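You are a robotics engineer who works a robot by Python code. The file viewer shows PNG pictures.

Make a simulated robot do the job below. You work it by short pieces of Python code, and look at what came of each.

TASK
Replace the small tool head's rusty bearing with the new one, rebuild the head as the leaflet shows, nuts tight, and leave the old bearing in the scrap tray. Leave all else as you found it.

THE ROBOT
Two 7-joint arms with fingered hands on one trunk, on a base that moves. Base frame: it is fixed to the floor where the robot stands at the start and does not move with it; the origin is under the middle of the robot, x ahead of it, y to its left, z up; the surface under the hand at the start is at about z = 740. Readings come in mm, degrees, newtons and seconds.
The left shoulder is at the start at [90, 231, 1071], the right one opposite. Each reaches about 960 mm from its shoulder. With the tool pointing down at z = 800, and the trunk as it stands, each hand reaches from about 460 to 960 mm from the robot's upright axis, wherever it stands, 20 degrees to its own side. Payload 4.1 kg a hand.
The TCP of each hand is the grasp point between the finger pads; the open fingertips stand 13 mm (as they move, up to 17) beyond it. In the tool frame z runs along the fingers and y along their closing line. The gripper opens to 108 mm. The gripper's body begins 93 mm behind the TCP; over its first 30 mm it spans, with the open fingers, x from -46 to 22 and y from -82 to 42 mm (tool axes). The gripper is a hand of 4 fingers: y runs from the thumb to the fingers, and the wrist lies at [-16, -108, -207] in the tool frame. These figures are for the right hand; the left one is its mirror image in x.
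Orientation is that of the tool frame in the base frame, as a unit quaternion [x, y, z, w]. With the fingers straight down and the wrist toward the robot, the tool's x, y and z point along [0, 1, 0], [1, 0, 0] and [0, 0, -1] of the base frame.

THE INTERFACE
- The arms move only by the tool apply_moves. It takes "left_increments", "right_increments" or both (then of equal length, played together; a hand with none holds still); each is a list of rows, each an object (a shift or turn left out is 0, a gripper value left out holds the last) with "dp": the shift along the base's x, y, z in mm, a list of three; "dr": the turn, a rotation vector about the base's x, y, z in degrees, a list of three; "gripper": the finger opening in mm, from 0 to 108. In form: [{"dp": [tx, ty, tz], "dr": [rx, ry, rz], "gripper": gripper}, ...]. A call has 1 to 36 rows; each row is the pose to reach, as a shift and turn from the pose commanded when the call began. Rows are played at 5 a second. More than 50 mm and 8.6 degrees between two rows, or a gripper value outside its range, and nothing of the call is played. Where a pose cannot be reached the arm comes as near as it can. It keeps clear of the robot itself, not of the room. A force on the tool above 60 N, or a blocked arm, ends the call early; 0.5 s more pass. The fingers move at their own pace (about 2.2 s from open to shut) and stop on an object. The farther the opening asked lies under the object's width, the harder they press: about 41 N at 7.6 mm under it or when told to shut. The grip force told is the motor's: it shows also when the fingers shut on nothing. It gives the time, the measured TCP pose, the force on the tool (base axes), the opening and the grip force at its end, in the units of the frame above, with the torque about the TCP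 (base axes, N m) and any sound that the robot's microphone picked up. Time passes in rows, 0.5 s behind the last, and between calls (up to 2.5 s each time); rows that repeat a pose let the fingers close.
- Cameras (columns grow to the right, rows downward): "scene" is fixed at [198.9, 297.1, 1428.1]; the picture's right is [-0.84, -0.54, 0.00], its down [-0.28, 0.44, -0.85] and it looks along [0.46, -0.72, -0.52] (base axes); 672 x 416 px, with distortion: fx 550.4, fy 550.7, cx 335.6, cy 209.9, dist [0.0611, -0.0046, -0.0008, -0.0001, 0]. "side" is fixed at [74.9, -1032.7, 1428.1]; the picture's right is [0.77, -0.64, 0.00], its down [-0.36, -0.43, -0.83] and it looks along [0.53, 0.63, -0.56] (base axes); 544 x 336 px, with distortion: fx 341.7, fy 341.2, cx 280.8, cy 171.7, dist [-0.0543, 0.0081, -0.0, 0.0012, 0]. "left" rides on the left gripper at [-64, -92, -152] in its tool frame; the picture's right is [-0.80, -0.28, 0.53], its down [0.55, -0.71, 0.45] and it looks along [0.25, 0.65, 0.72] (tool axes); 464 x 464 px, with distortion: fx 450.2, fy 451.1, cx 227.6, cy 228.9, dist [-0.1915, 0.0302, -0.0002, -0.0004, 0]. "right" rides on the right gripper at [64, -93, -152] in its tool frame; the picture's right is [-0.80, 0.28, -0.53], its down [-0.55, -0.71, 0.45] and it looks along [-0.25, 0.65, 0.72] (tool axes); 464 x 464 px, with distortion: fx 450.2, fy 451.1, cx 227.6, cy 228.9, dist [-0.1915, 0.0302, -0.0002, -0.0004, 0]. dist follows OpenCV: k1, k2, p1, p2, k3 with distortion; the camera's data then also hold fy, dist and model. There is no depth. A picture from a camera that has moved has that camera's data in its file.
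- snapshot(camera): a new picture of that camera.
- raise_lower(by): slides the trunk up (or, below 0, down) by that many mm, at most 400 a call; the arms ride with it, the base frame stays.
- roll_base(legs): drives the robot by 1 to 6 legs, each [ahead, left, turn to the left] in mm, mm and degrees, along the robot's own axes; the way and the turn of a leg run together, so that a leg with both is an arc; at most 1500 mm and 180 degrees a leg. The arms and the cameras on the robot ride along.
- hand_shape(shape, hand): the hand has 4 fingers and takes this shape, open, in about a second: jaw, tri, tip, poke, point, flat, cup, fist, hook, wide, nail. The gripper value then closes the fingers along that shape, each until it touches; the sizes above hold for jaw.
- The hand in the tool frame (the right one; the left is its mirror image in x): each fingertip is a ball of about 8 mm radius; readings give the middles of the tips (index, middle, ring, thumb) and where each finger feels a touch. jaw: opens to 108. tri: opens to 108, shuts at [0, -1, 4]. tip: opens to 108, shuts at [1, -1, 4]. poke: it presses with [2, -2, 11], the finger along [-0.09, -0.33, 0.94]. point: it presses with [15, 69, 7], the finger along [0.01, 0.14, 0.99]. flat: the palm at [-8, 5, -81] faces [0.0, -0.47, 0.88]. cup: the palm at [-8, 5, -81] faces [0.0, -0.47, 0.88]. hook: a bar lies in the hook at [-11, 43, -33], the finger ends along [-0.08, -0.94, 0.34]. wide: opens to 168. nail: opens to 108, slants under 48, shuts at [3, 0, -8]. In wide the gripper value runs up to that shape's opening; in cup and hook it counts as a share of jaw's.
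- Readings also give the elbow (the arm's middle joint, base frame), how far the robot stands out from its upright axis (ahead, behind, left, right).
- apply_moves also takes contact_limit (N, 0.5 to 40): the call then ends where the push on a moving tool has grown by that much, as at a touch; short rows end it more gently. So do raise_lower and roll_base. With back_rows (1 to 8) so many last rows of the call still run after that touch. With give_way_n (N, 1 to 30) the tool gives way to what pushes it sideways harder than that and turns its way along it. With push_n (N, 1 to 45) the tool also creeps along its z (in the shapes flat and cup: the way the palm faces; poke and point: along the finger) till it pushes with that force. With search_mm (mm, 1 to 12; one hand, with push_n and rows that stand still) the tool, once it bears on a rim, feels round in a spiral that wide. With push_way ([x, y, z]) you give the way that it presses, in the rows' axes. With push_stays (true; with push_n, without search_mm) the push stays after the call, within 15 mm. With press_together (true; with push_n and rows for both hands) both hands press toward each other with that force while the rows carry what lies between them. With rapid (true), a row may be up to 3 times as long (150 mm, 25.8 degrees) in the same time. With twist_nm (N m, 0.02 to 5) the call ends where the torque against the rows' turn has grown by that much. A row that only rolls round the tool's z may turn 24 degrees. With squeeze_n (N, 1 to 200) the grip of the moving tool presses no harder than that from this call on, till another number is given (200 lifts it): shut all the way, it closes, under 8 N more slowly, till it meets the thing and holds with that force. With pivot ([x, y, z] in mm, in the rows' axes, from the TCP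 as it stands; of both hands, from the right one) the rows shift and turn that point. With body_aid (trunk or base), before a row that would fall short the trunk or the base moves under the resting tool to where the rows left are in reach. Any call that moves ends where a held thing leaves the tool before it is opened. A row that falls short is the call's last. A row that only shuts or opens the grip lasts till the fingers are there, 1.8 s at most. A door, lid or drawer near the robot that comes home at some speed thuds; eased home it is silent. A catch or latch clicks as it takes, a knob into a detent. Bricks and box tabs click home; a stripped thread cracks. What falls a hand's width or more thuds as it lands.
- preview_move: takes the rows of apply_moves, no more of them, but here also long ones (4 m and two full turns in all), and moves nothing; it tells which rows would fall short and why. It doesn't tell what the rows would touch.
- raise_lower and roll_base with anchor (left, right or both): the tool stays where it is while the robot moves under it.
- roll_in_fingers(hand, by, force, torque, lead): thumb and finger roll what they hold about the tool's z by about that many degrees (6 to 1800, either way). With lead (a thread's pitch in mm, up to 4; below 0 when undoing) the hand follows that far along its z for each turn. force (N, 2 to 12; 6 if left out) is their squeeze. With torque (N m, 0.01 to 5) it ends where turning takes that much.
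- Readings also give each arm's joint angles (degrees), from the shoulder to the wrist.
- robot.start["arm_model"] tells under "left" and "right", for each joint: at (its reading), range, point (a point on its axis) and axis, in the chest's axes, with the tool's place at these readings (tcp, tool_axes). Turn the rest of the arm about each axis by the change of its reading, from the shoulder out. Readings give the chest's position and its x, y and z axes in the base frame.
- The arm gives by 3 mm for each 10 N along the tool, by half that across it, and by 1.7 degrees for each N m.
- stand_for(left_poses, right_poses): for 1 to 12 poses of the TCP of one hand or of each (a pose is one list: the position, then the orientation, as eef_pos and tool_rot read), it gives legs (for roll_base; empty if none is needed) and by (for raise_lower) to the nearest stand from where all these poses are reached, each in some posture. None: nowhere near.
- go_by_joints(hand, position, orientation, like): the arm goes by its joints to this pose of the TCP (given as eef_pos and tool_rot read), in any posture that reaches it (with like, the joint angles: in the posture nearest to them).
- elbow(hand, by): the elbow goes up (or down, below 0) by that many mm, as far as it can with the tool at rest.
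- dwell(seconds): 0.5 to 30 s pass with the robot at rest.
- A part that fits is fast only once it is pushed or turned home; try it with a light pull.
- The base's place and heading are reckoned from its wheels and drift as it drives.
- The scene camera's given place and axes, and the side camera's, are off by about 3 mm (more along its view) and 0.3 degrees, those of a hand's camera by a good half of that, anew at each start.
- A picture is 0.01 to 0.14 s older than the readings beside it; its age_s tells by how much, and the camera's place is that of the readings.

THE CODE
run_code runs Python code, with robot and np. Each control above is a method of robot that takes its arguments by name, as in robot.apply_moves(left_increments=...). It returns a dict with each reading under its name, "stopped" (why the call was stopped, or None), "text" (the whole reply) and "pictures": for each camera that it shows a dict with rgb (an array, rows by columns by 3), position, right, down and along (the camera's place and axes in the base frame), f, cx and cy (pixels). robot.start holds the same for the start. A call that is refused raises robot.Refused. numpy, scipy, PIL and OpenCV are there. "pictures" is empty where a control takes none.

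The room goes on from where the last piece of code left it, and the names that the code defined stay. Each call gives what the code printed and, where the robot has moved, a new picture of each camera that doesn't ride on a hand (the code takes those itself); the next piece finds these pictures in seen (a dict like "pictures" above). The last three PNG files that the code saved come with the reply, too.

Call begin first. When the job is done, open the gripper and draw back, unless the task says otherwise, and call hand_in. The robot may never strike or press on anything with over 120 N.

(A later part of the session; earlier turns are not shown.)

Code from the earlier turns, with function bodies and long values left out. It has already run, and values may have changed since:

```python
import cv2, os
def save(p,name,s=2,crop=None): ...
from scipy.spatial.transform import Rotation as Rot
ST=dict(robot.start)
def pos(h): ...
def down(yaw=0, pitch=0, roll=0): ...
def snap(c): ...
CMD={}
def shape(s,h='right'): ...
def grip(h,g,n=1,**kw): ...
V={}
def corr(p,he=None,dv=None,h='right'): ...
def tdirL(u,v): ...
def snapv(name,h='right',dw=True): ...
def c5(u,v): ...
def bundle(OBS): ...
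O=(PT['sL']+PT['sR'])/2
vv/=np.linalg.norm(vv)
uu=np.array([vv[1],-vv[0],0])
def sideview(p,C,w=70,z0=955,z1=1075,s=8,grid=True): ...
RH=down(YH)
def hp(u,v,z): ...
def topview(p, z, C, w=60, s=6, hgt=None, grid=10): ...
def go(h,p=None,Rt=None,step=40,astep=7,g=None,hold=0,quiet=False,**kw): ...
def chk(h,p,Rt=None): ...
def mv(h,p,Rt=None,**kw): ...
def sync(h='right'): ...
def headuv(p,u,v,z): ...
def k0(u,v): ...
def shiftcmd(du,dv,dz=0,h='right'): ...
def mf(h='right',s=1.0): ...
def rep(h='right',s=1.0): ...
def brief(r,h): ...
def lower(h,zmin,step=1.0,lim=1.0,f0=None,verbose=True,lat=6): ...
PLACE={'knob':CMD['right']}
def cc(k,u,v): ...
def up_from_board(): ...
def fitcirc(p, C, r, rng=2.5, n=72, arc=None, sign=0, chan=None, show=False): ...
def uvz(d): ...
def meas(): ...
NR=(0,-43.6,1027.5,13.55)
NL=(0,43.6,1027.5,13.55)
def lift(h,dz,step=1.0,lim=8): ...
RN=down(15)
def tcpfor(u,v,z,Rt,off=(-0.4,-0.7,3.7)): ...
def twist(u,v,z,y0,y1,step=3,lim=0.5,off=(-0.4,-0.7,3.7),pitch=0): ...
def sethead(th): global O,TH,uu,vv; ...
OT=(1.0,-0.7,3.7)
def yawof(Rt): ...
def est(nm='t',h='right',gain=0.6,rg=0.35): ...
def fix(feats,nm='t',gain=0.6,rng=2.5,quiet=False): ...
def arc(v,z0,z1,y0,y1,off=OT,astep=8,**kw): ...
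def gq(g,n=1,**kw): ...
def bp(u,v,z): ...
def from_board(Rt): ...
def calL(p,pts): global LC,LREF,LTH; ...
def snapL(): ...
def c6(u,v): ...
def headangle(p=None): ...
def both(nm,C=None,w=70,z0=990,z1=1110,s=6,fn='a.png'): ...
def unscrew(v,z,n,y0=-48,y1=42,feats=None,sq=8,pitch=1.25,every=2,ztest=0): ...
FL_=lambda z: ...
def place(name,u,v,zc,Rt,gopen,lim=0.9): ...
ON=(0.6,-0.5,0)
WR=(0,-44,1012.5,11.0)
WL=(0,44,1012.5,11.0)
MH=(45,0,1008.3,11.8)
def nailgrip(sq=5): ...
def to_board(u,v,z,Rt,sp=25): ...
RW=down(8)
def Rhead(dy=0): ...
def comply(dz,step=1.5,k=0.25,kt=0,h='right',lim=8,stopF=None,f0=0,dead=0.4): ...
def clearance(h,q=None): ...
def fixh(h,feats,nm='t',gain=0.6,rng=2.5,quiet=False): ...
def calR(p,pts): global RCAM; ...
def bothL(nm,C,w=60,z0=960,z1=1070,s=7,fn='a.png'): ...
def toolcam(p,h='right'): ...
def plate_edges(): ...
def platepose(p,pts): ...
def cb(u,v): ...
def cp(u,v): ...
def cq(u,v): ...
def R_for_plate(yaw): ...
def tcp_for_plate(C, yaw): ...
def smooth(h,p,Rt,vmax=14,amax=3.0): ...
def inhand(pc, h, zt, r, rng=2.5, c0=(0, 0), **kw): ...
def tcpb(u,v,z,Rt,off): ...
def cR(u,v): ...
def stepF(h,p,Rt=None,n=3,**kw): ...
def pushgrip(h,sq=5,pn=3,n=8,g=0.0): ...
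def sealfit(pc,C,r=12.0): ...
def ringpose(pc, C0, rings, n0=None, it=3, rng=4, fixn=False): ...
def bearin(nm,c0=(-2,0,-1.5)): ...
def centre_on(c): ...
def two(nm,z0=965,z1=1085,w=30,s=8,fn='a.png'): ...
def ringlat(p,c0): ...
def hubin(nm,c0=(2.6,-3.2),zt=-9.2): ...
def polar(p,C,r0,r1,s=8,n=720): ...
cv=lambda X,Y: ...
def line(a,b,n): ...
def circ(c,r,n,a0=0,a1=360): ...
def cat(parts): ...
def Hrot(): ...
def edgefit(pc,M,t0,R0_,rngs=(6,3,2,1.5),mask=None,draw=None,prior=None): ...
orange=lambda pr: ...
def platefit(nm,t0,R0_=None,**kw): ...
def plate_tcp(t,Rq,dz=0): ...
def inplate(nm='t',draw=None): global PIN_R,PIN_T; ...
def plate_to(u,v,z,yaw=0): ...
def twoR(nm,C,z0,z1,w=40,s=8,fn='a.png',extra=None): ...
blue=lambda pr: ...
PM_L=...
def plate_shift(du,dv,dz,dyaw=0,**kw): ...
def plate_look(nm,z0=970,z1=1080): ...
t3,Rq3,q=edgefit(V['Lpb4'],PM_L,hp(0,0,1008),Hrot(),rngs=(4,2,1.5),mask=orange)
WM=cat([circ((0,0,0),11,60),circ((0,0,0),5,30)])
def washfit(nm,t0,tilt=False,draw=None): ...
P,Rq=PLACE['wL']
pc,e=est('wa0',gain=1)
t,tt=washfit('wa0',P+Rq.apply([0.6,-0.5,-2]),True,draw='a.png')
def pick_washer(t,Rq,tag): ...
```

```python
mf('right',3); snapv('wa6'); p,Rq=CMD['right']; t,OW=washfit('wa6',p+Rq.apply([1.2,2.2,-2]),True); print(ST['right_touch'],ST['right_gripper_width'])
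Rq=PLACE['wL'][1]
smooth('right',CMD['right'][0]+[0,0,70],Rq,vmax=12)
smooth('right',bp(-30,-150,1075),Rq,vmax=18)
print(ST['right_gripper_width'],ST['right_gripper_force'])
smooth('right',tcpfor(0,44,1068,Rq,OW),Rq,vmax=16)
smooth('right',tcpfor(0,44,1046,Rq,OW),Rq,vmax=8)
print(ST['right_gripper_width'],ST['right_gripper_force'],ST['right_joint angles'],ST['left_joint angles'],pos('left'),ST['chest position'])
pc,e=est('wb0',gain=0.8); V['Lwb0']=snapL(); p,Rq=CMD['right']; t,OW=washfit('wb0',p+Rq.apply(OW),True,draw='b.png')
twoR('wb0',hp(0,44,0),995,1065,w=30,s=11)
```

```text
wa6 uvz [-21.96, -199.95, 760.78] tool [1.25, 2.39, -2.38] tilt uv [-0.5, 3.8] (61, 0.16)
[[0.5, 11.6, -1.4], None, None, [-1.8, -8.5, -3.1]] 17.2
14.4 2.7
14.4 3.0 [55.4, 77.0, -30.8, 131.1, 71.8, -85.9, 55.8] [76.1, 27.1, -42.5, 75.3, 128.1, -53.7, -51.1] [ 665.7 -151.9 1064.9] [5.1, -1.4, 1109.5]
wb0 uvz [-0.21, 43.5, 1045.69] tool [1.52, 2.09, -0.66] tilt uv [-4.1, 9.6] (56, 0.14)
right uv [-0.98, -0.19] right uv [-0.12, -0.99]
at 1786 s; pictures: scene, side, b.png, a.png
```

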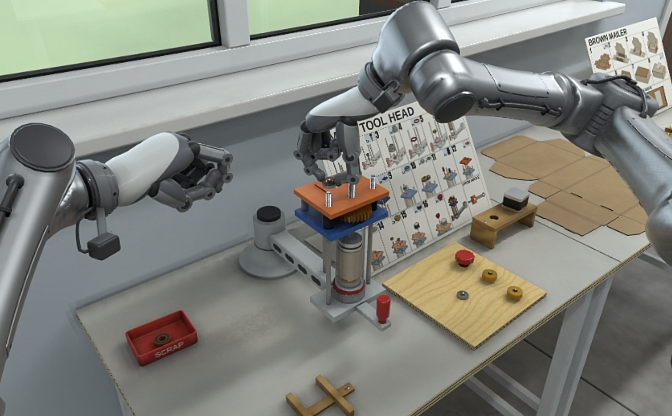

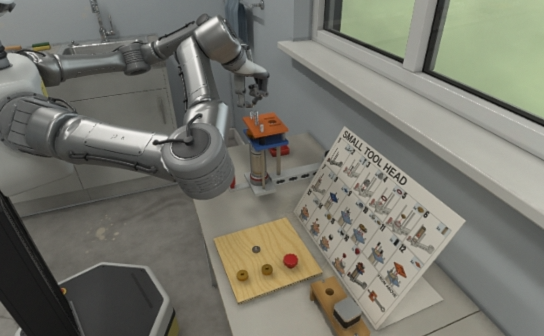

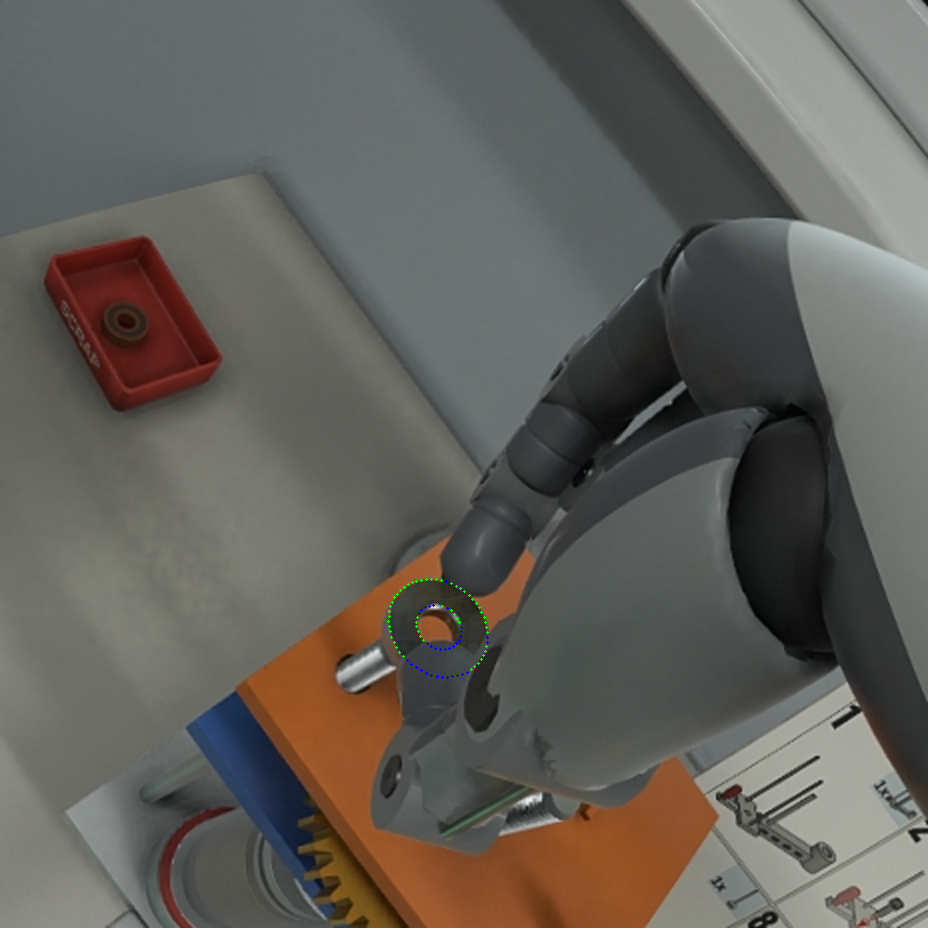

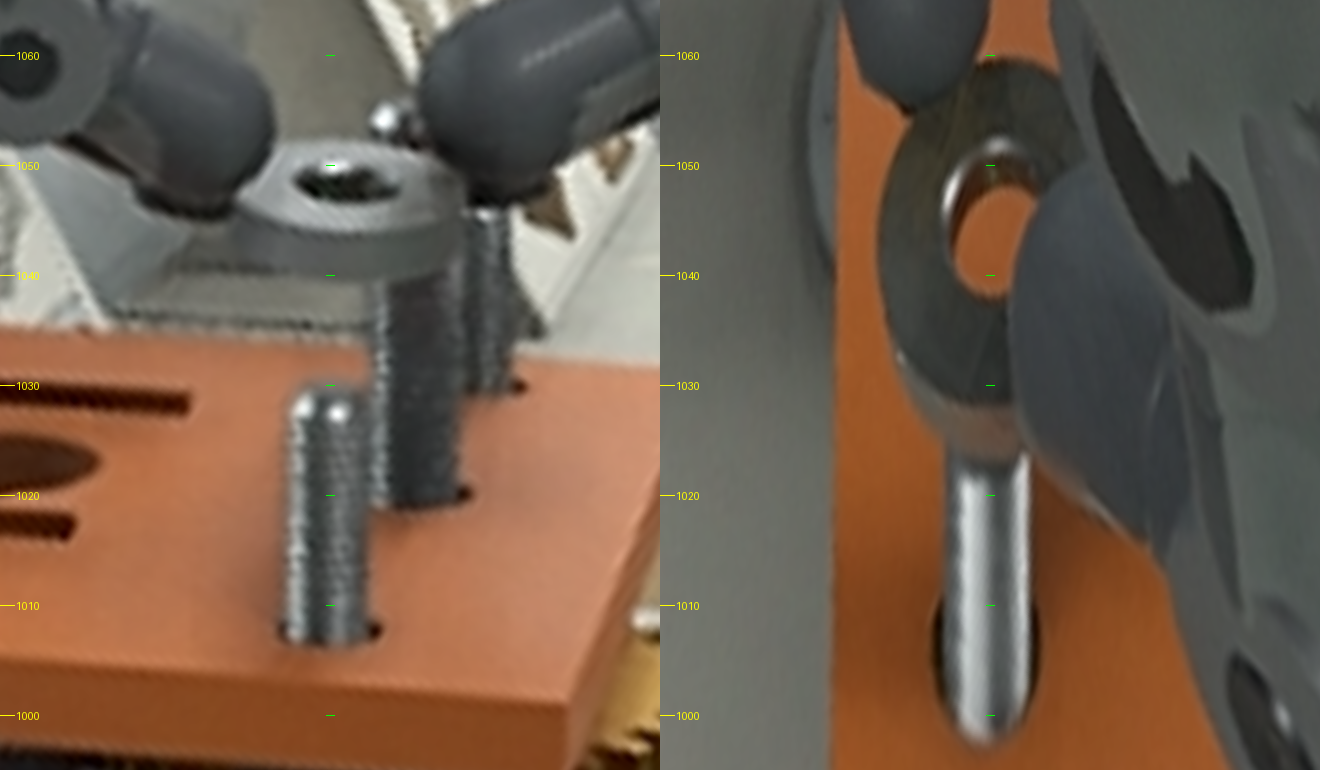

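```python
p,Rq=CMD['right']; c=p+Rq.apply(OW)
n=np.radians(-4.1)*uu+np.radians(9.6)*vv+np.array([0,0,1]); ax=np.cross(n,[0,0,1]); R2=Rot.from_rotvec(ax*0.6)*Rq
c2=c+uu*1.45+vv*0.55+[0,0,-10.5]
go('right',c2-R2.apply(OW),R2,step=4,astep=2,hold=1,quiet=True)
snapv('wb1'); V['Lwb1']=snapL(); p,Rq=CMD['right']; t,OW=washfit('wb1',p+Rq.apply(OW),True)
twoR('wb1',hp(0,44,0),995,1065,w=30,s=11)
```

```text
wb1 uvz [1.46, 44.11, 1034.87] tool [1.44, 2.31, -0.35] tilt uv [-1.8, 4.2] (54, 0.15)
right uv [-0.98, -0.19] right uv [0.02, -1.0]
at 1788 s; pictures: scene, side, a.png
```

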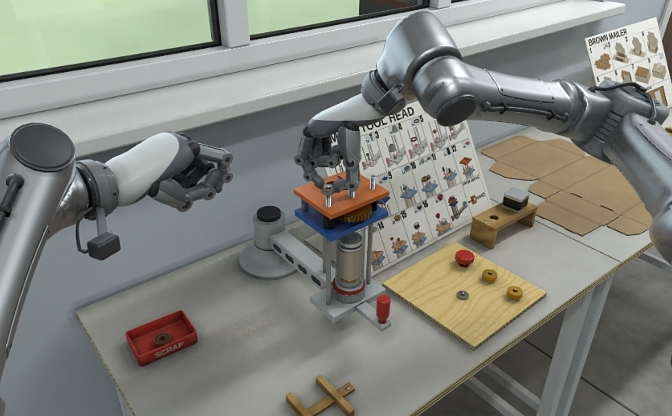

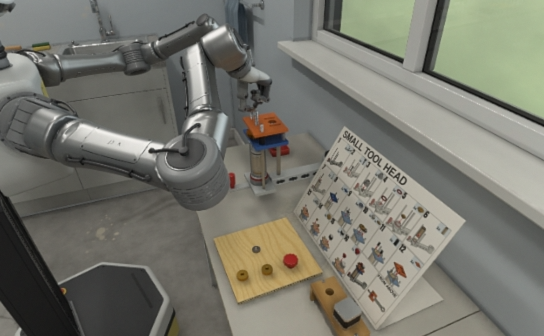

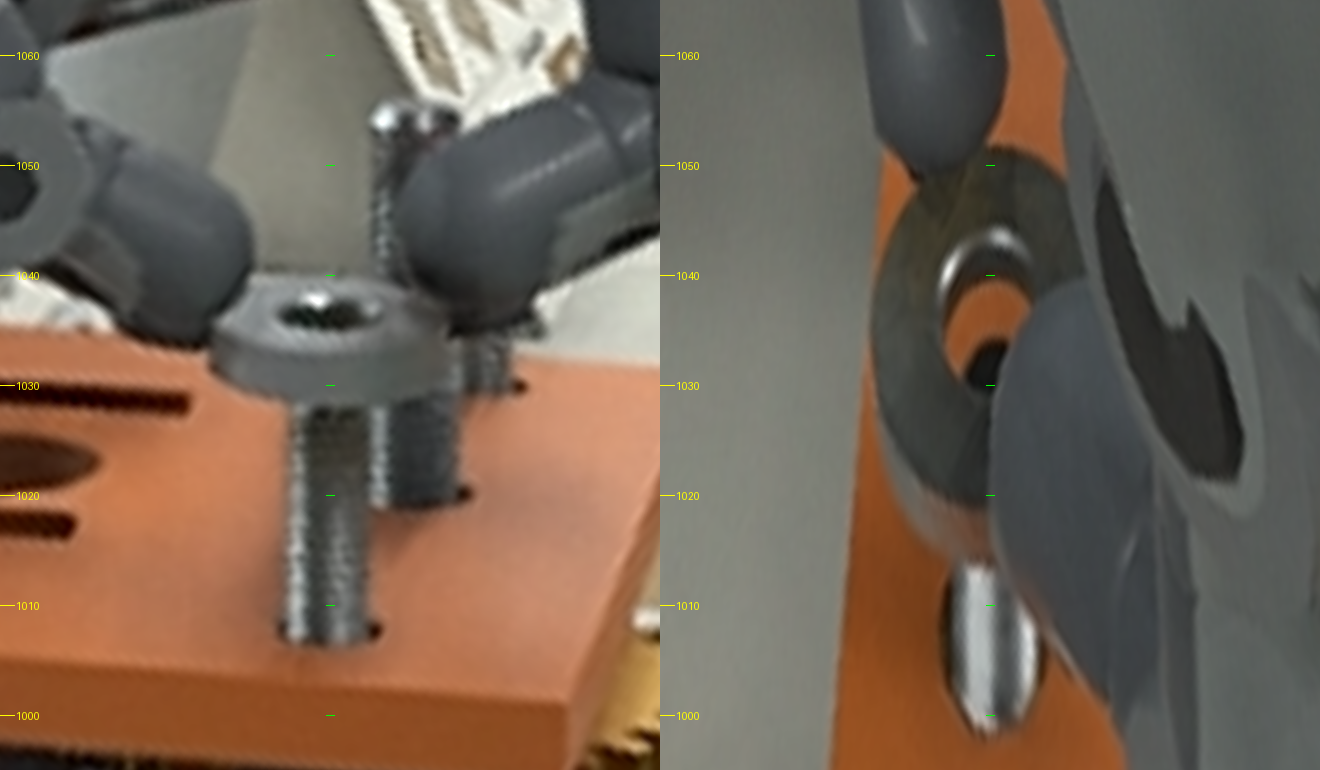

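```python
go('right',CMD['right'][0]+vv*(-0.3)+[0,0,-1],quiet=True)
f=comply(-8,1.6,stopF=1.0,f0=-0.1,lim=4,dead=0.6)
if f[2]<0.8:
    p,Rq=CMD['right']; c=p+Rq.apply(OW); R2=PLACE['wL'][1]
    go('right',c+[0,0,-5]-R2.apply(OW),R2,step=2,astep=2,quiet=True,contact_limit=1.5)
    f=comply(1008-CMD['right'][0][2],1.5,stopF=1.0,f0=-0.1,lim=4,dead=0.6)
print(ST['right_touch'],ST['right_gripper_width'])
both('wb2',hp(0,44,0),w=40,z0=990,z1=1060,s=9)
```

```text
1031.7:[0.0, -0.0, -0.2] 1030.1:[0.3, 0.1, 0.0] 1028.5:[-0.7, 0.0, 0.2] 1026.9:[-0.0, -0.0, -0.3] 1025.3:[0.4, 0.1, 0.2]
1019.0:[0.1, 0.0, -0.2] 1017.5:[-0.1, -0.1, 0.0] 1016.0:[-0.2, 0.3, -0.1] 1014.5:[0.6, 0.4, -0.2] 1013.0:[0.6, -0.3, 0.2] 1011.5:[0.2, -0.0, 0.2] 1010.0:[0.5, -0.6, 1.0] CONTACT
[[0.6, 12.2, -0.8], None, None, [0.2, -10.0, -0.2]] 14.1
at 1806 s; pictures: scene, side, a.png
```

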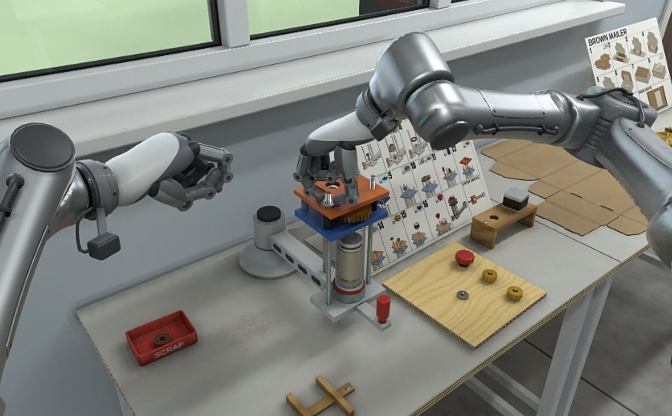

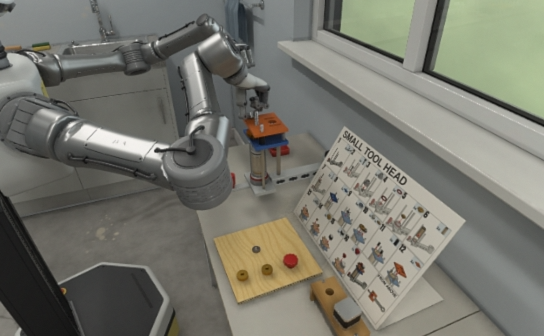

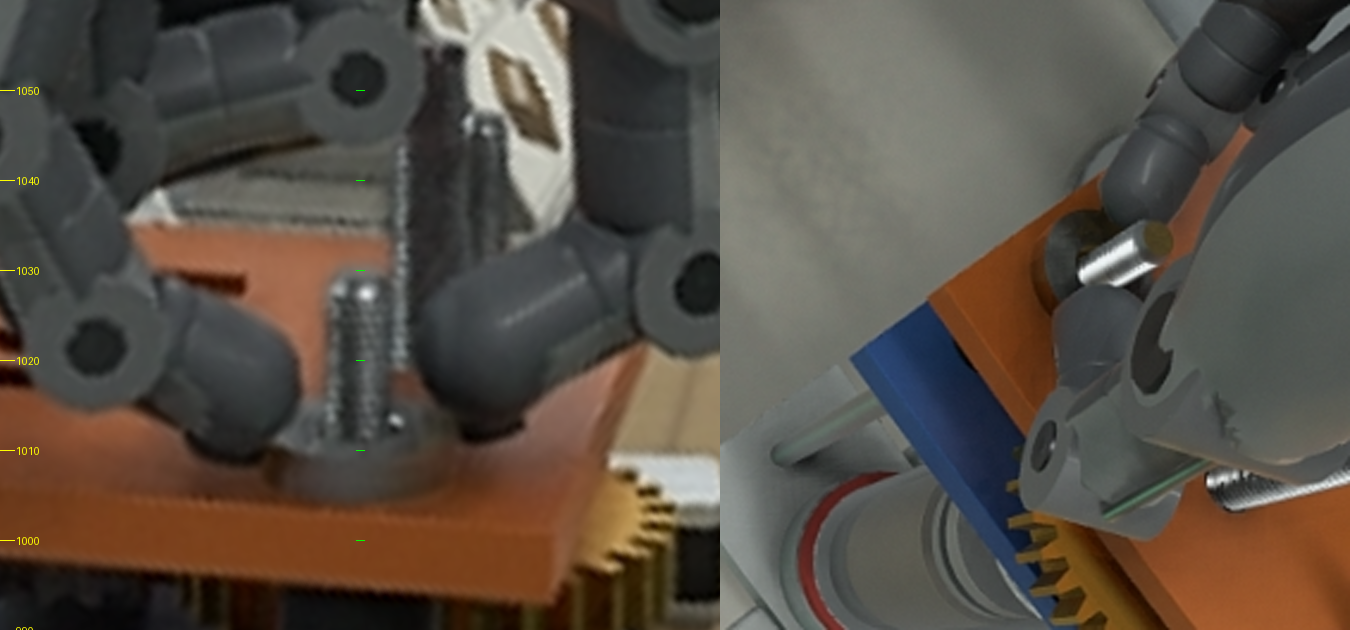

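```python
gq(33,1); lift('right',6,3,lim=1.5)
P=CMD['right'][0].copy(); P[2]=1075
go('right',P,step=6,contact_limit=1.5,quiet=True)
both('wb3',hp(0,44,0),w=40,z0=990,z1=1060,s=9,fn='b.png')
P,Rq=PLACE['wR']
smooth('right',bp(-40,-160,1085),Rq,vmax=28,amax=5)
smooth('right',P+[0,0,35],Rq,vmax=26,amax=5)
pc,e=est('wc0',gain=1); print(e); t,tt=washfit('wc0',np.r_[(P+Rq.apply([2,0,0]))[:2],755.7])
def pick_washer2(t,Rq,tag):
    t=np.array([t[0],t[1],755.7]); OW=np.array([0.3,0.3,0])
    go('right',t-Rq.apply(OW)+[0,0,8],Rq,step=7,hold=1,quiet=True)
    pc,e=est(tag+'1',gain=0.5); t,tt=washfit(tag+'1',t)
    go('right',t-Rq.apply(OW)+[0,0,-2],Rq,step=3,hold=1,quiet=True,contact_limit=2)
    ok=lower('right',748,1.0,0.9); assert ok
    go('right',CMD['right'][0]+[0,0,2.6],quiet=True,hold=1)
    snapv(tag+'2'); t,tt=washfit(tag+'2',t)
    d=Rq.apply([tt[0]-OW[0],tt[1]-OW[1],0])
    if np.linalg.norm(d)>0.5: go('right',CMD['right'][0]+d,quiet=True,hold=1)
    snapv(tag+'3'); t,tt=washfit(tag+'3',t)
    grip('right',7,3,squeeze_n=5); rep(); snapv(tag+'4'); washfit(tag+'4',t,True)
    lift('right',6,2); rep(); 
    mf('right',4); snapv(tag+'5'); p,Rq=CMD['right']; t,tt=washfit(tag+'5',p+Rq.apply([0.5,1,-1.5]),True); print(ST['right_touch'],ST['right_gripper_width'])
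    save(np.hstack([V[tag+k]['rgb'][260:400,120:260] for k in '345']),'a.png',3.6); return tt
OW=pick_washer2(t,Rq,'wc')
```

```text
1013.0:(-0.2,0.1,-0.1) 1016.0:(0.4,-0.2,0.4)
[-0.1  1.4  0.2]
wc0 uvz [-81.81, -210.42, 755.7] tool [2.0, -0.47, 32.96] tilt uv [-0.0, 0.0] (77, 0.25)
wc1 uvz [-80.67, -211.42, 755.7] tool [-0.81, 0.82, 8.05] tilt uv [-0.0, 0.0] (65, 0.2)
f0 0.21 752.7:(-0.2,-0.2,0.8) 751.7:(-0.3,-0.9,3.1)
wc2 uvz [-80.99, -211.1, 755.7] tool [0.72, 0.13, -1.4] tilt uv [-0.0, 0.0] (65, 0.12)
wc3 uvz [-80.98, -211.08, 755.7] tool [0.74, 0.15, -1.4] tilt uv [-0.0, 0.0] (67, 0.12)
grip->7: w=16.5 gf=5.2 F=[0.8, -0.8, 0.8] tips=[[2.0, 14.9, -7.2], [-9.6, -4.0, -58.9], [-27.1, -6.8, -67.6], [0.9, -16.2, -9.3]] {'right_touch': [[1.3, 11.1, -2.7], None, None, [-0.1, -9.7, -1.9]]}
meanF uvz [-0.02, -0.14, 1.09] w 16.5 gf 5.3 touch [[0.1, 10.8, -1.7], None, None, [-0.4, -10.4, -2.1]]
wc4 uvz [-79.87, -210.02, 755.68] tool [1.27, 1.58, -1.38] tilt uv [0.6, 0.4] (58, 0.16)
756.3:(-0.1,-0.0,-0.5) 758.3:(-0.4,0.0,0.0) 760.3:(-0.0,0.1,-0.0)
meanF uvz [-0.21, 0.09, -0.2] w 14.2 gf 3.5 touch [[1.1, 11.3, -0.2], None, None, [2.5, -9.8, -1.1]]
wc5 uvz [-80.24, -209.57, 761.76] tool [1.83, 1.43, -1.46] tilt uv [3.1, 2.8] (57, 0.19)
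[[1.2, 11.3, -0.9], None, None, [1.7, -9.9, -1.1]] 14.2
at 1841 s; pictures: scene, side, b.png, a.png
```

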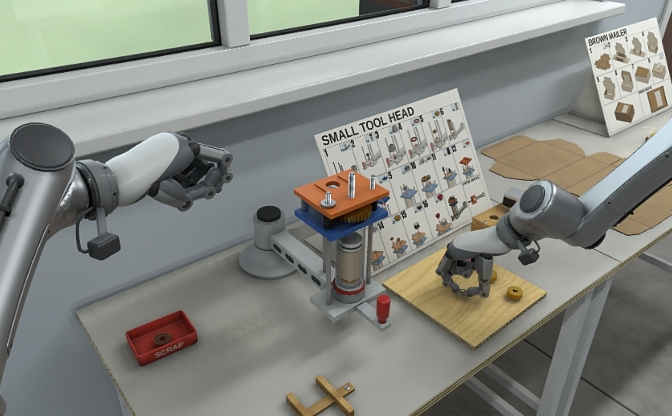

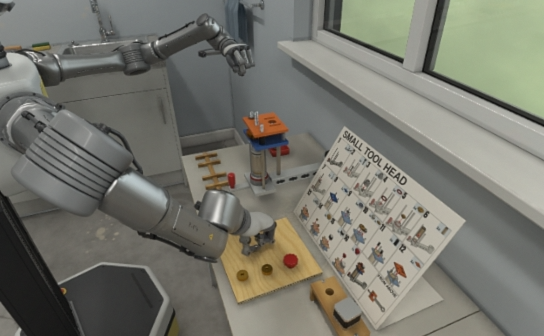

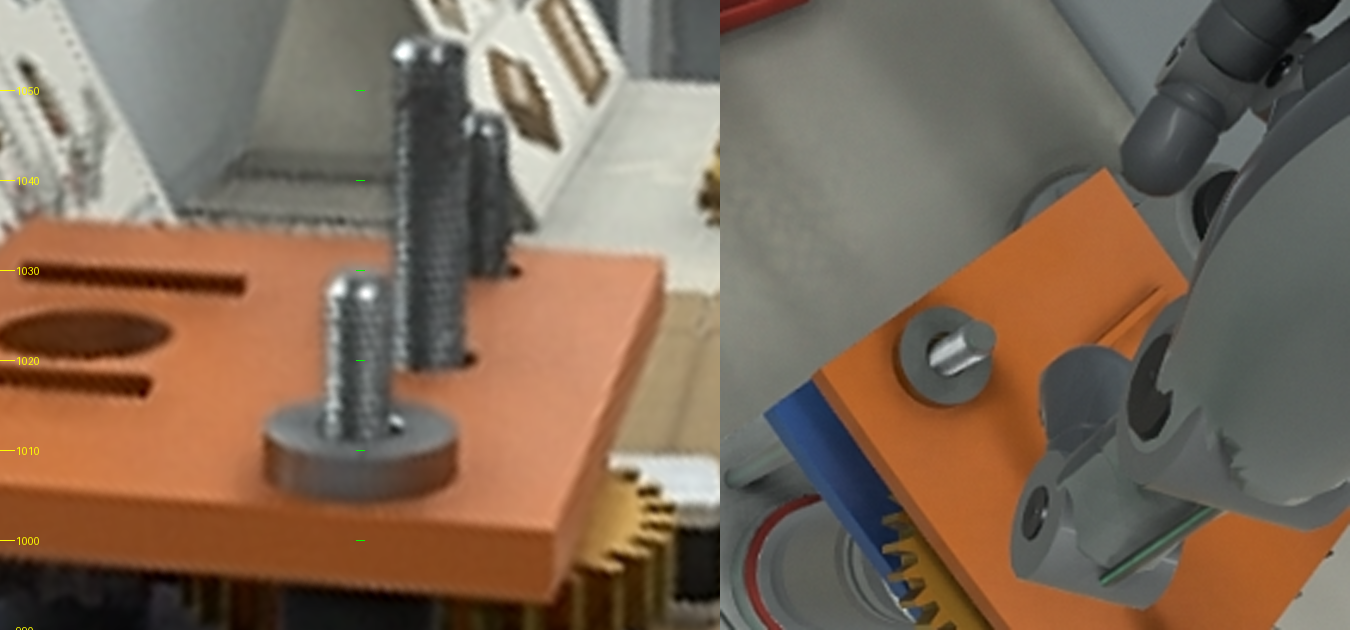

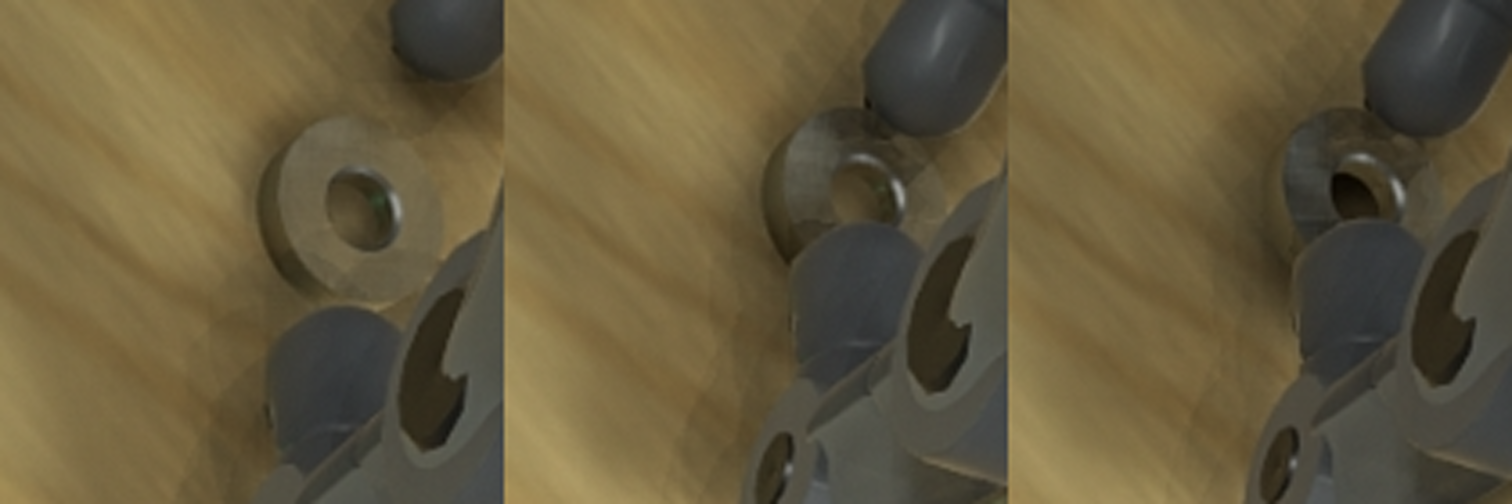

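```python
mf('right',2); snapv('wc6'); p,Rq=CMD['right']; t,OW=washfit('wc6',p+Rq.apply(OW),True); print(ST['right_touch'],ST['right_gripper_width'])
assert ST['right_gripper_width']>13
Rq=PLACE['wR'][1]
smooth('right',CMD['right'][0]+[0,0,70],Rq,vmax=12)
smooth('right',bp(-30,-150,1060),Rq,vmax=18)
print(ST['right_gripper_width'],ST['right_gripper_force'])
smooth('right',tcpfor(0,-44,1060,Rq,OW),Rq,vmax=14)
smooth('right',tcpfor(0,-44,1043,Rq,OW),Rq,vmax=8)
print(ST['right_gripper_width'],ST['right_gripper_force'])
pc,e=est('wd0',gain=0.8); V['Lwd0']=snapL(); p,Rq=CMD['right']; t,OW=washfit('wd0',p+Rq.apply(OW),True)
twoR('wd0',hp(0,-44,0),995,1065,w=30,s=11)
```

```text
wc6 uvz [-79.87, -209.64, 761.32] tool [1.62, 1.74, -1.02] tilt uv [2.0, 2.7] (58, 0.16)
[[-0.3, 12.2, -0.8], None, None, [2.6, -10.2, -1.0]] 14.2
14.1 2.8
12.0 2.8
wd0 uvz [0.82, -44.23, 1039.94] tool [0.99, 2.46, 0.82] tilt uv [-1.1, 3.3] (61, 0.12)
right uv [-0.99, -0.15] right uv [-0.17, -0.98]
at 1855 s; pictures: scene, side, a.png
```

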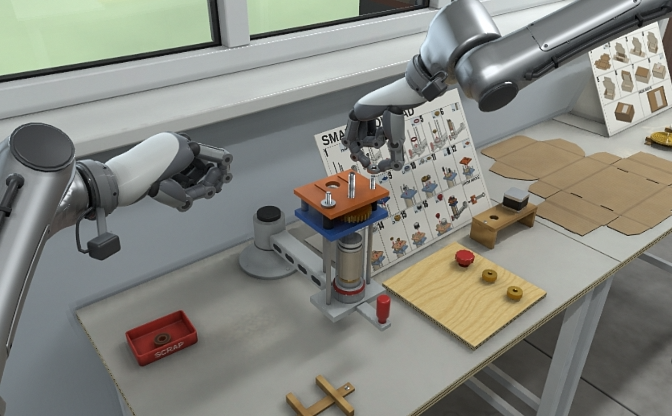

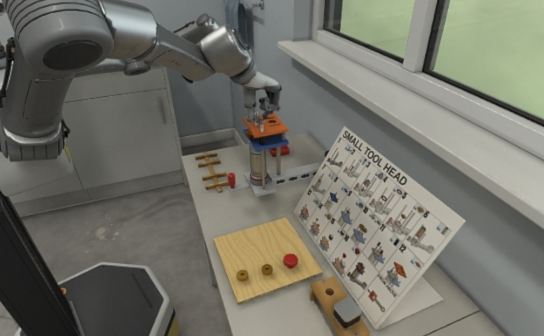

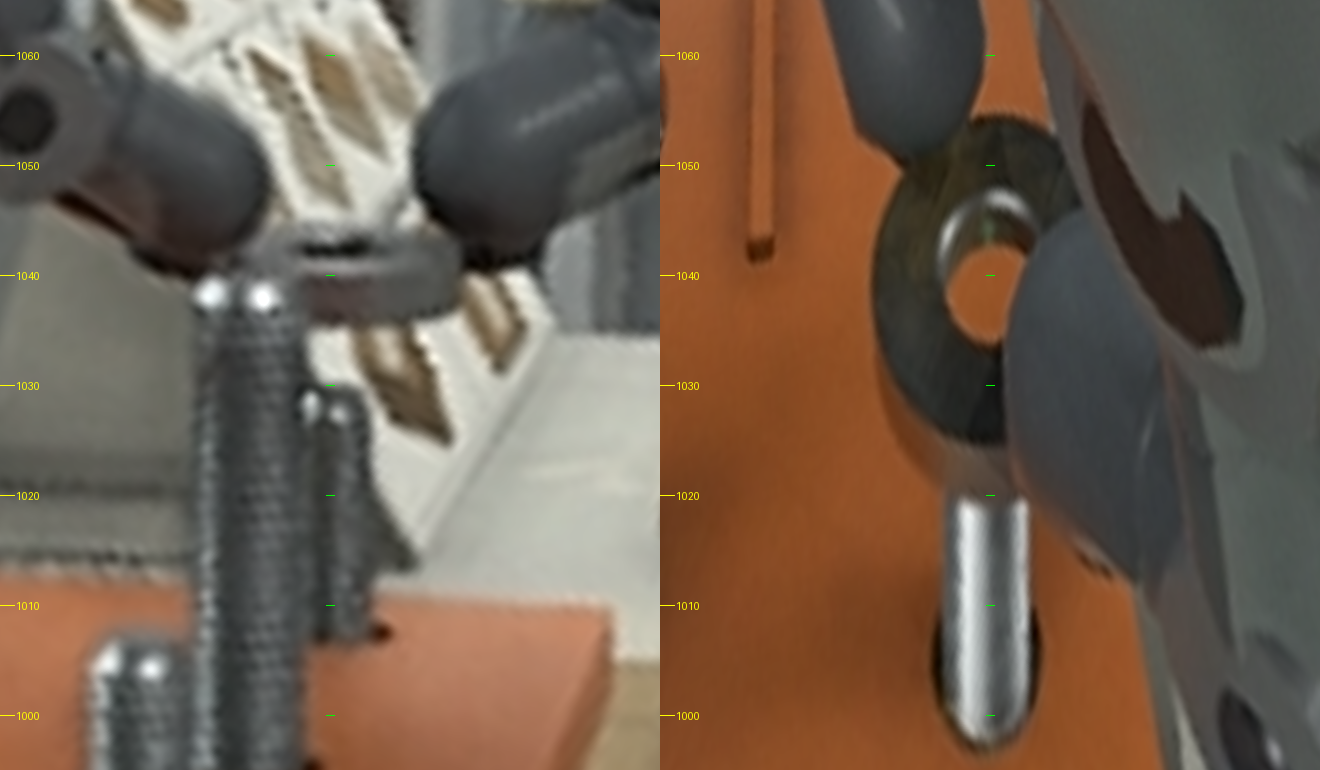

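```python
go('right',CMD['right'][0]+uu*1.0+vv*0.0+[0,0,-7],step=3.5,quiet=True)
r=go('right',CMD['right'][0]+[0,0,-9],step=1.5,contact_limit=1.5); 
rep()
if not r['stopped']:
    f=comply(1008-CMD['right'][0][2],2,stopF=1.0,f0=-0.1,lim=4,dead=0.6)
print(ST['right_touch'],ST['right_gripper_width'])
both('wd2',hp(0,-44,0),w=40,z0=990,z1=1060,s=9)
```

```text
t=1857.3 stop=None pos=[ 556.6 -379.9 1026.7] F=[ 0.5  0.1 -0.6] T=[0.01, 0.01, 0.01] w=10.6 gf=3.1 | 
   err [ 0.9 -0.6  1.9] [-0.  0. -0.] q [-18 132  14 128  83 -32  58]
meanF uvz [0.08, 0.21, -0.3] w 10.6 gf 2.7 touch [[0.8, 11.2, 1.4], None, None, [0.6, -9.4, 0.2]]
1022.8:[0.3, -0.0, -0.2] 1020.8:[0.2, -0.1, 0.1] 1018.8:[0.5, -0.3, 0.1] 1016.8:[0.1, 0.2, 0.2] 1014.8:[0.0, 0.2, -0.1] 1012.8:[-0.0, -0.1, -0.3] 1010.8:[0.8, 0.0, 0.8] 1008.8:[0.2, -0.8, 3.1] CONTACT
[[1.2, 10.5, 0.9], None, None, [3.7, -11.3, 0.8]] 11.7
at 1868 s; pictures: scene, side, a.png
```

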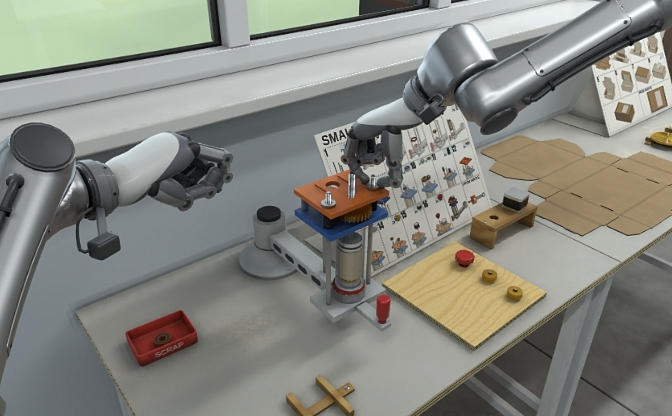

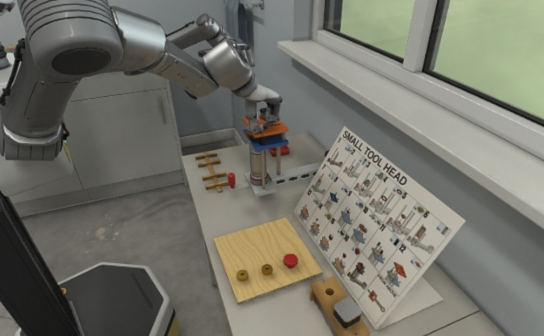

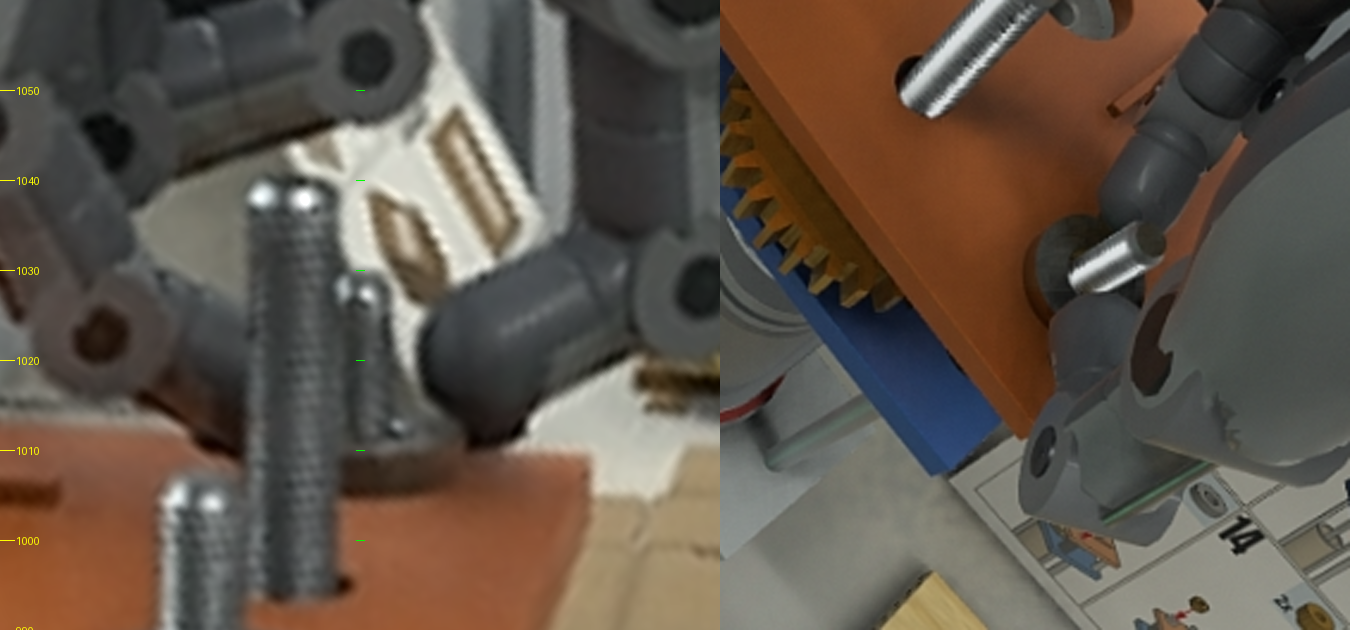

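```python
stepF('right',CMD['right'][0]+[0,0,1],n=1); gq(33,1); lift('right',6,3,lim=1.5)
P=CMD['right'][0].copy(); P[2]=1075
go('right',P,step=6,contact_limit=1.5,quiet=True,hold=1)
pc,e=est('wd3',gain=0.8); V['Lwd3']=snapL()
save(np.hstack([sideview(V['Lwd3'],hp(0,0,0),50,975,1060,8),cv2.resize(pc['rgb'][164:464,0:300],(680,680),interpolation=cv2.INTER_CUBIC)]),'a.png',1)
save(np.vstack([np.hstack([V[n+k]['rgb'][200:464,60:324] for k in ('_held','_down','_rel','_board')]) for n in('nR','nL')]),'b.png',1.5)
for k in ('n0','nR_tight','n1','n2','n3','nR_held','nl0','nL_held'): print(k,np.round(uvz(V[k]['tp']-O)[:2],1),round(V[k]['tp'][2],1),round(yawof(V[k]['tr'])))
save(np.hstack([sideview(V[k],hp(0,-44,0),30,990,1070,7) for k in('LnR_tight','Ln1','Ln2','Ln3')]),'c.png',1)
```

```text
1012.8:(0.1,0.3,-0.1) 1015.8:(0.2,-0.2,0.3)
n0 [  0.2 -42.1] 1026.4 15
nR_tight [  0.2 -42.1] 1026.4 15
n1 [ -0.1 -42. ] 1026.4 39
n2 [  0.8 -42.3] 1026.4 15
n3 [ 1.4 44.4] 1036.9 36
nR_held [  0.9 -41.7] 1081.9 42
nl0 [ 1.4 44.4] 1026.4 15
nL_held [ 1.4 44.4] 1086.9 36
at 1876 s; pictures: scene, side, a.png, b.png, c.png
```

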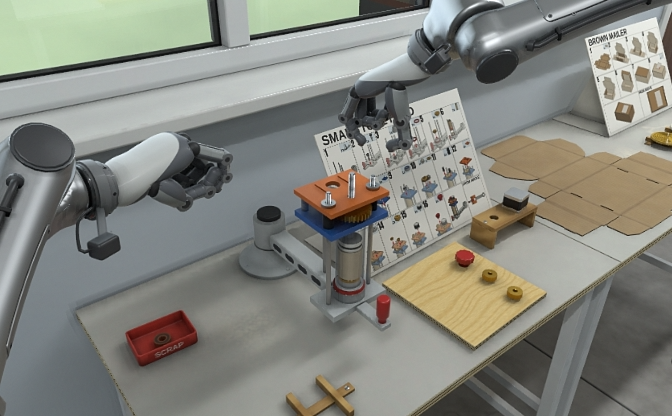

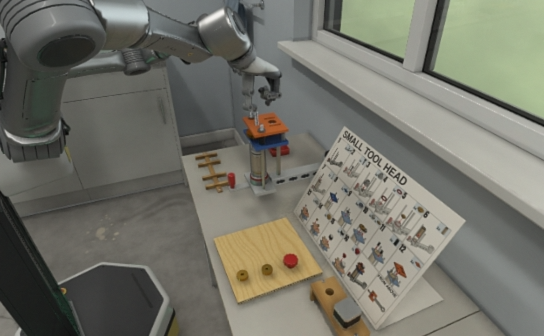

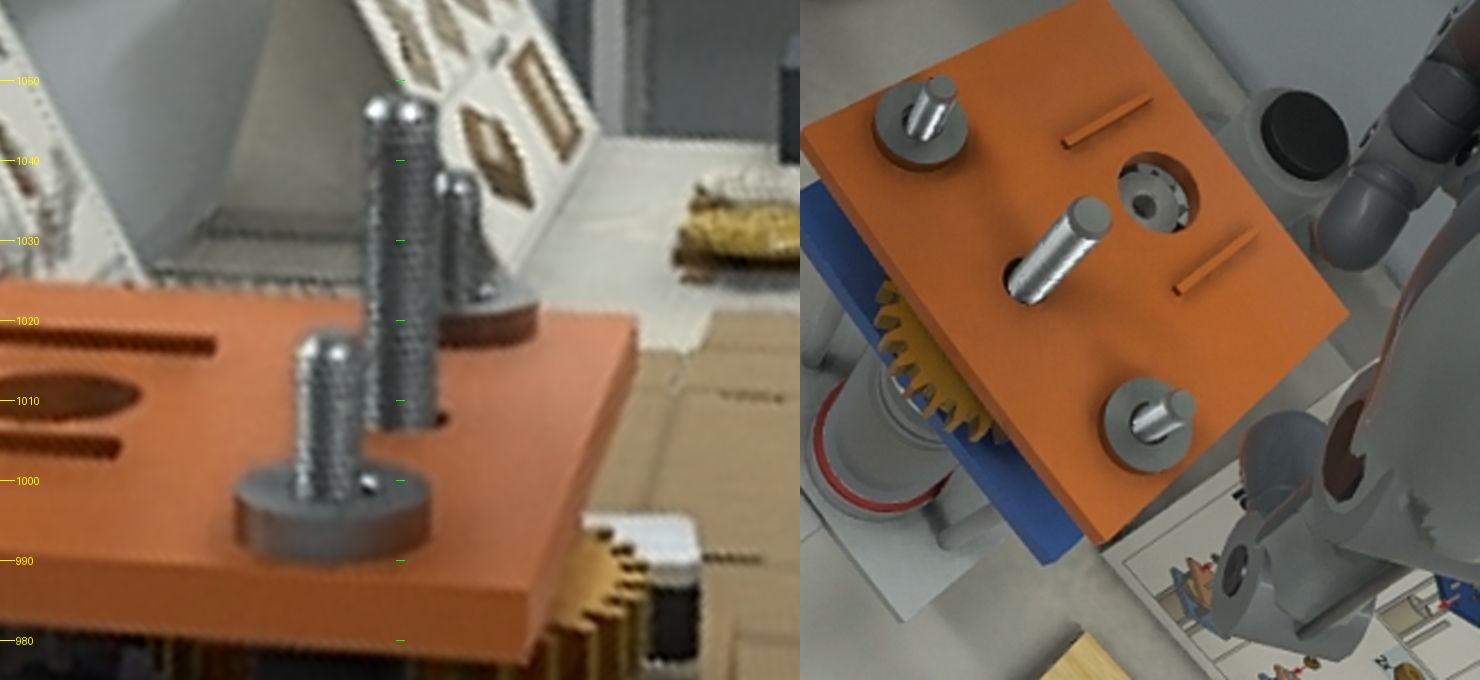

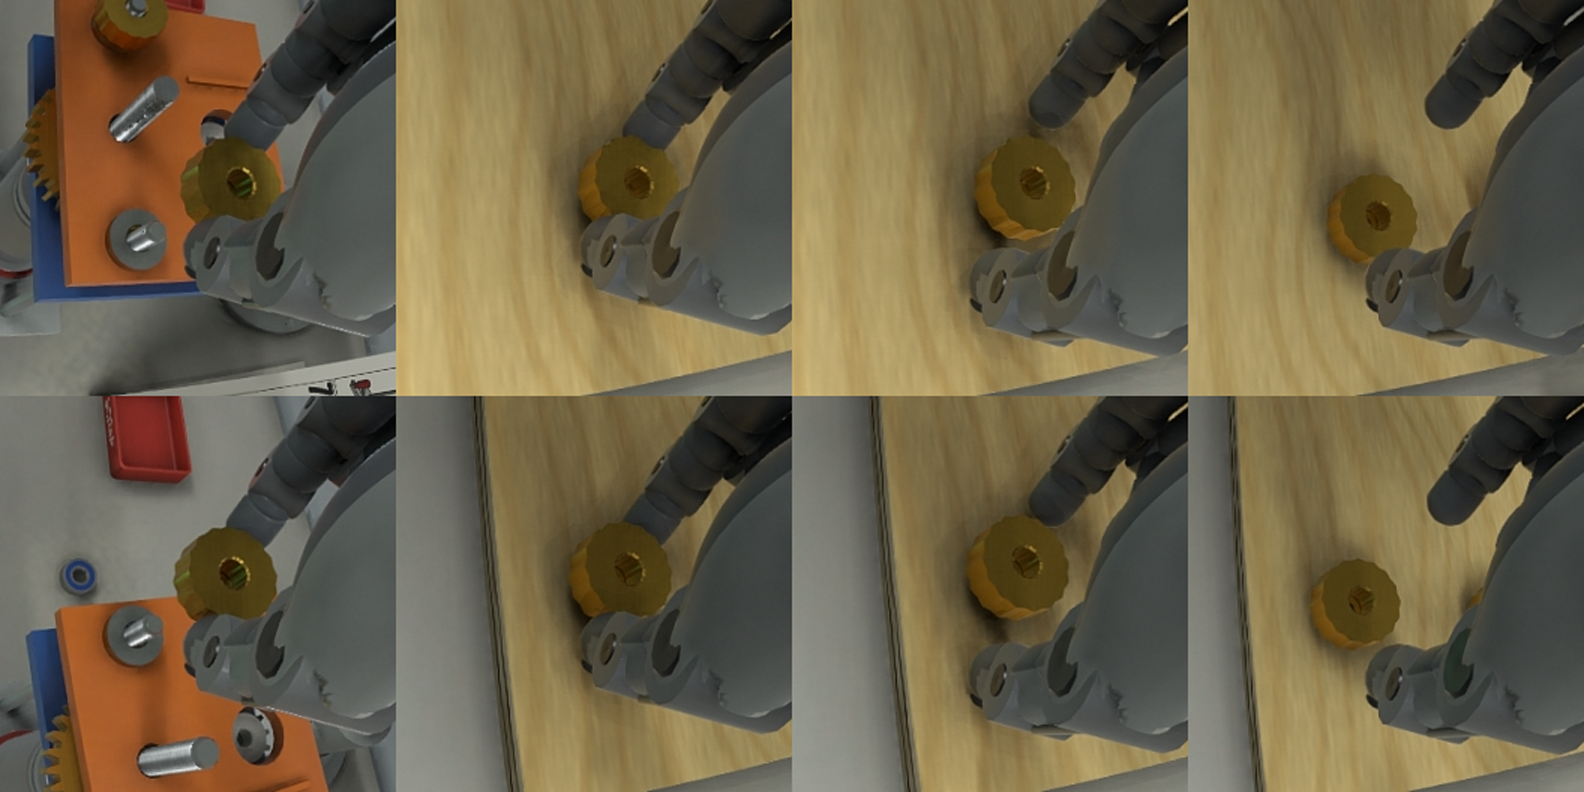

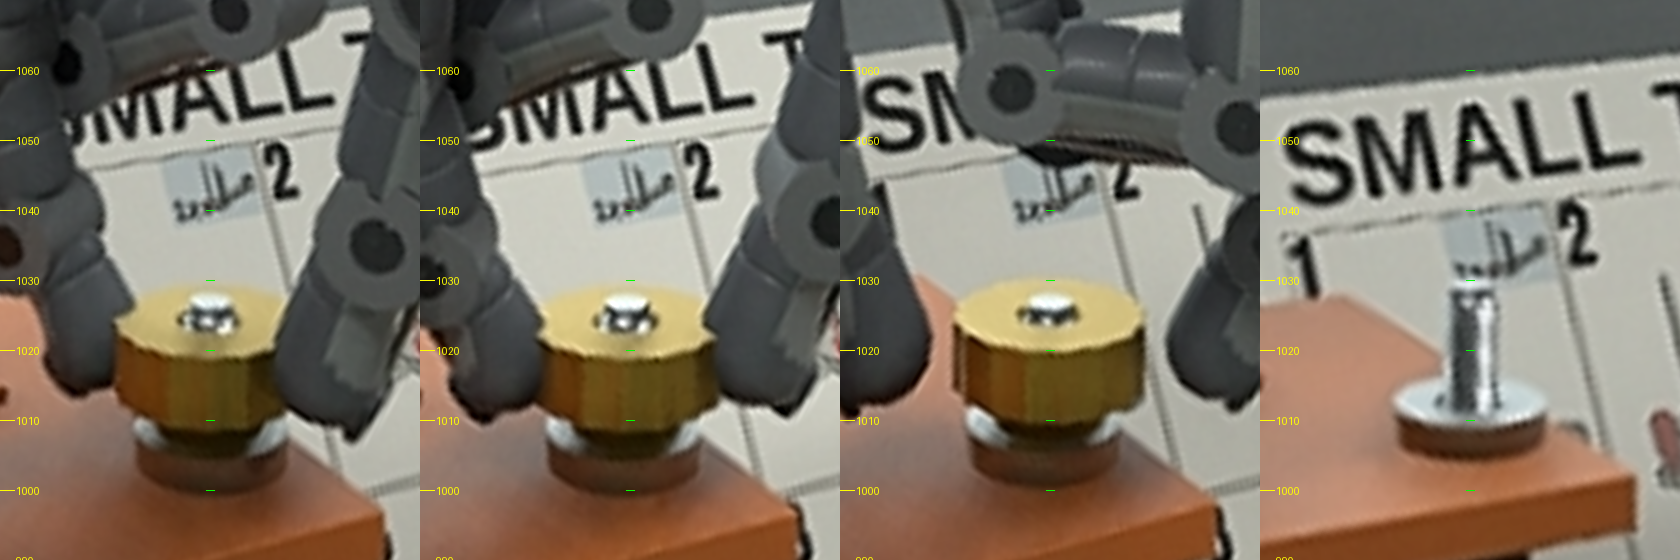

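```python
def nutin(nm,c0=(1,-0.7),zt=-1.1):
    pc=corr(V[nm]); a=inhand(pc,'right',zt,13.55,2.5,c0); b=inhand(pc,'right',zt,4.6,1.2,a[:2]); print(nm,'rim',np.round(a,2).tolist(),'bore',np.round(b,2).tolist()); return a
for k in('nR_tight','nR_held','nR_down','nR_rel','nL_held','nL_rel'): nutin(k)
smooth('right',bp(-40,-160,1085),down(25),vmax=28,amax=5)
shape('tip'); gq(44,2)
P,Rq=PLACE['nR']
smooth('right',P+[0,0,32],Rq,vmax=26,amax=5); print(ST['right_joint angles'])
pc,e=est('na0',gain=1); print(e); a=nutin('na0',zt=CMD['right'][0][2]-767.8)
NM=cat([circ((0,0,0),13.55,72),circ((0,0,0),4.6,24)])
t,_,q=edgefit(pc,NM,CMD['right'][0]+CMD['right'][1].apply(a[:3]),Hrot(),rngs=(3,2,1.5),prior=[0,0,0,30,30,30],draw='a.png'); print(uvz(t-O)[:2],t[2],q)
```

```text
nR_tight rim [-0.13, -0.9, -1.1, 13.49, 0.61] bore [-0.04, -1.0, -1.1, 4.19, 0.81]
nR_held rim [0.25, -1.24, -1.1, 13.19, 0.67] bore [0.27, -1.66, -1.1, 4.07, 0.85]
nR_down rim [0.01, -0.77, -1.1, 13.19, 0.58] bore [-0.13, -1.37, -1.1, 4.26, 0.86]
nR_rel rim [-0.28, -0.95, -1.1, 13.46, 0.96] bore [-0.01, -1.45, -1.1, 4.28, 0.93]
nL_held rim [2.58, -0.85, -1.1, 13.55, 0.72] bore [2.63, -1.4, -1.1, 4.3, 1.0]
nL_rel rim [3.42, 2.46, -1.1, 13.66, 1.0] bore [3.74, 1.89, -1.1, 4.41, 0.82]
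tip 103.6 [[-0.2, 57.8, 3.8], [-8.2, -4.3, -51.2], [-27.4, -7.6, -60.1], [-7.0, -58.8, 2.1]] None
[-18.9, 61.7, 29.6, 111.1, 92.0, -78.6, -40.0]
[2.  0.7 1.1]
na0 rim [0.47, -2.01, 31.96, 13.54, 0.86] bore [0.67, -2.54, 31.96, 4.57, 0.9]
[ -80.  -289.8] 767.7671171003086 (89, 0.31)
at 1886 s; pictures: scene, side, a.png
```

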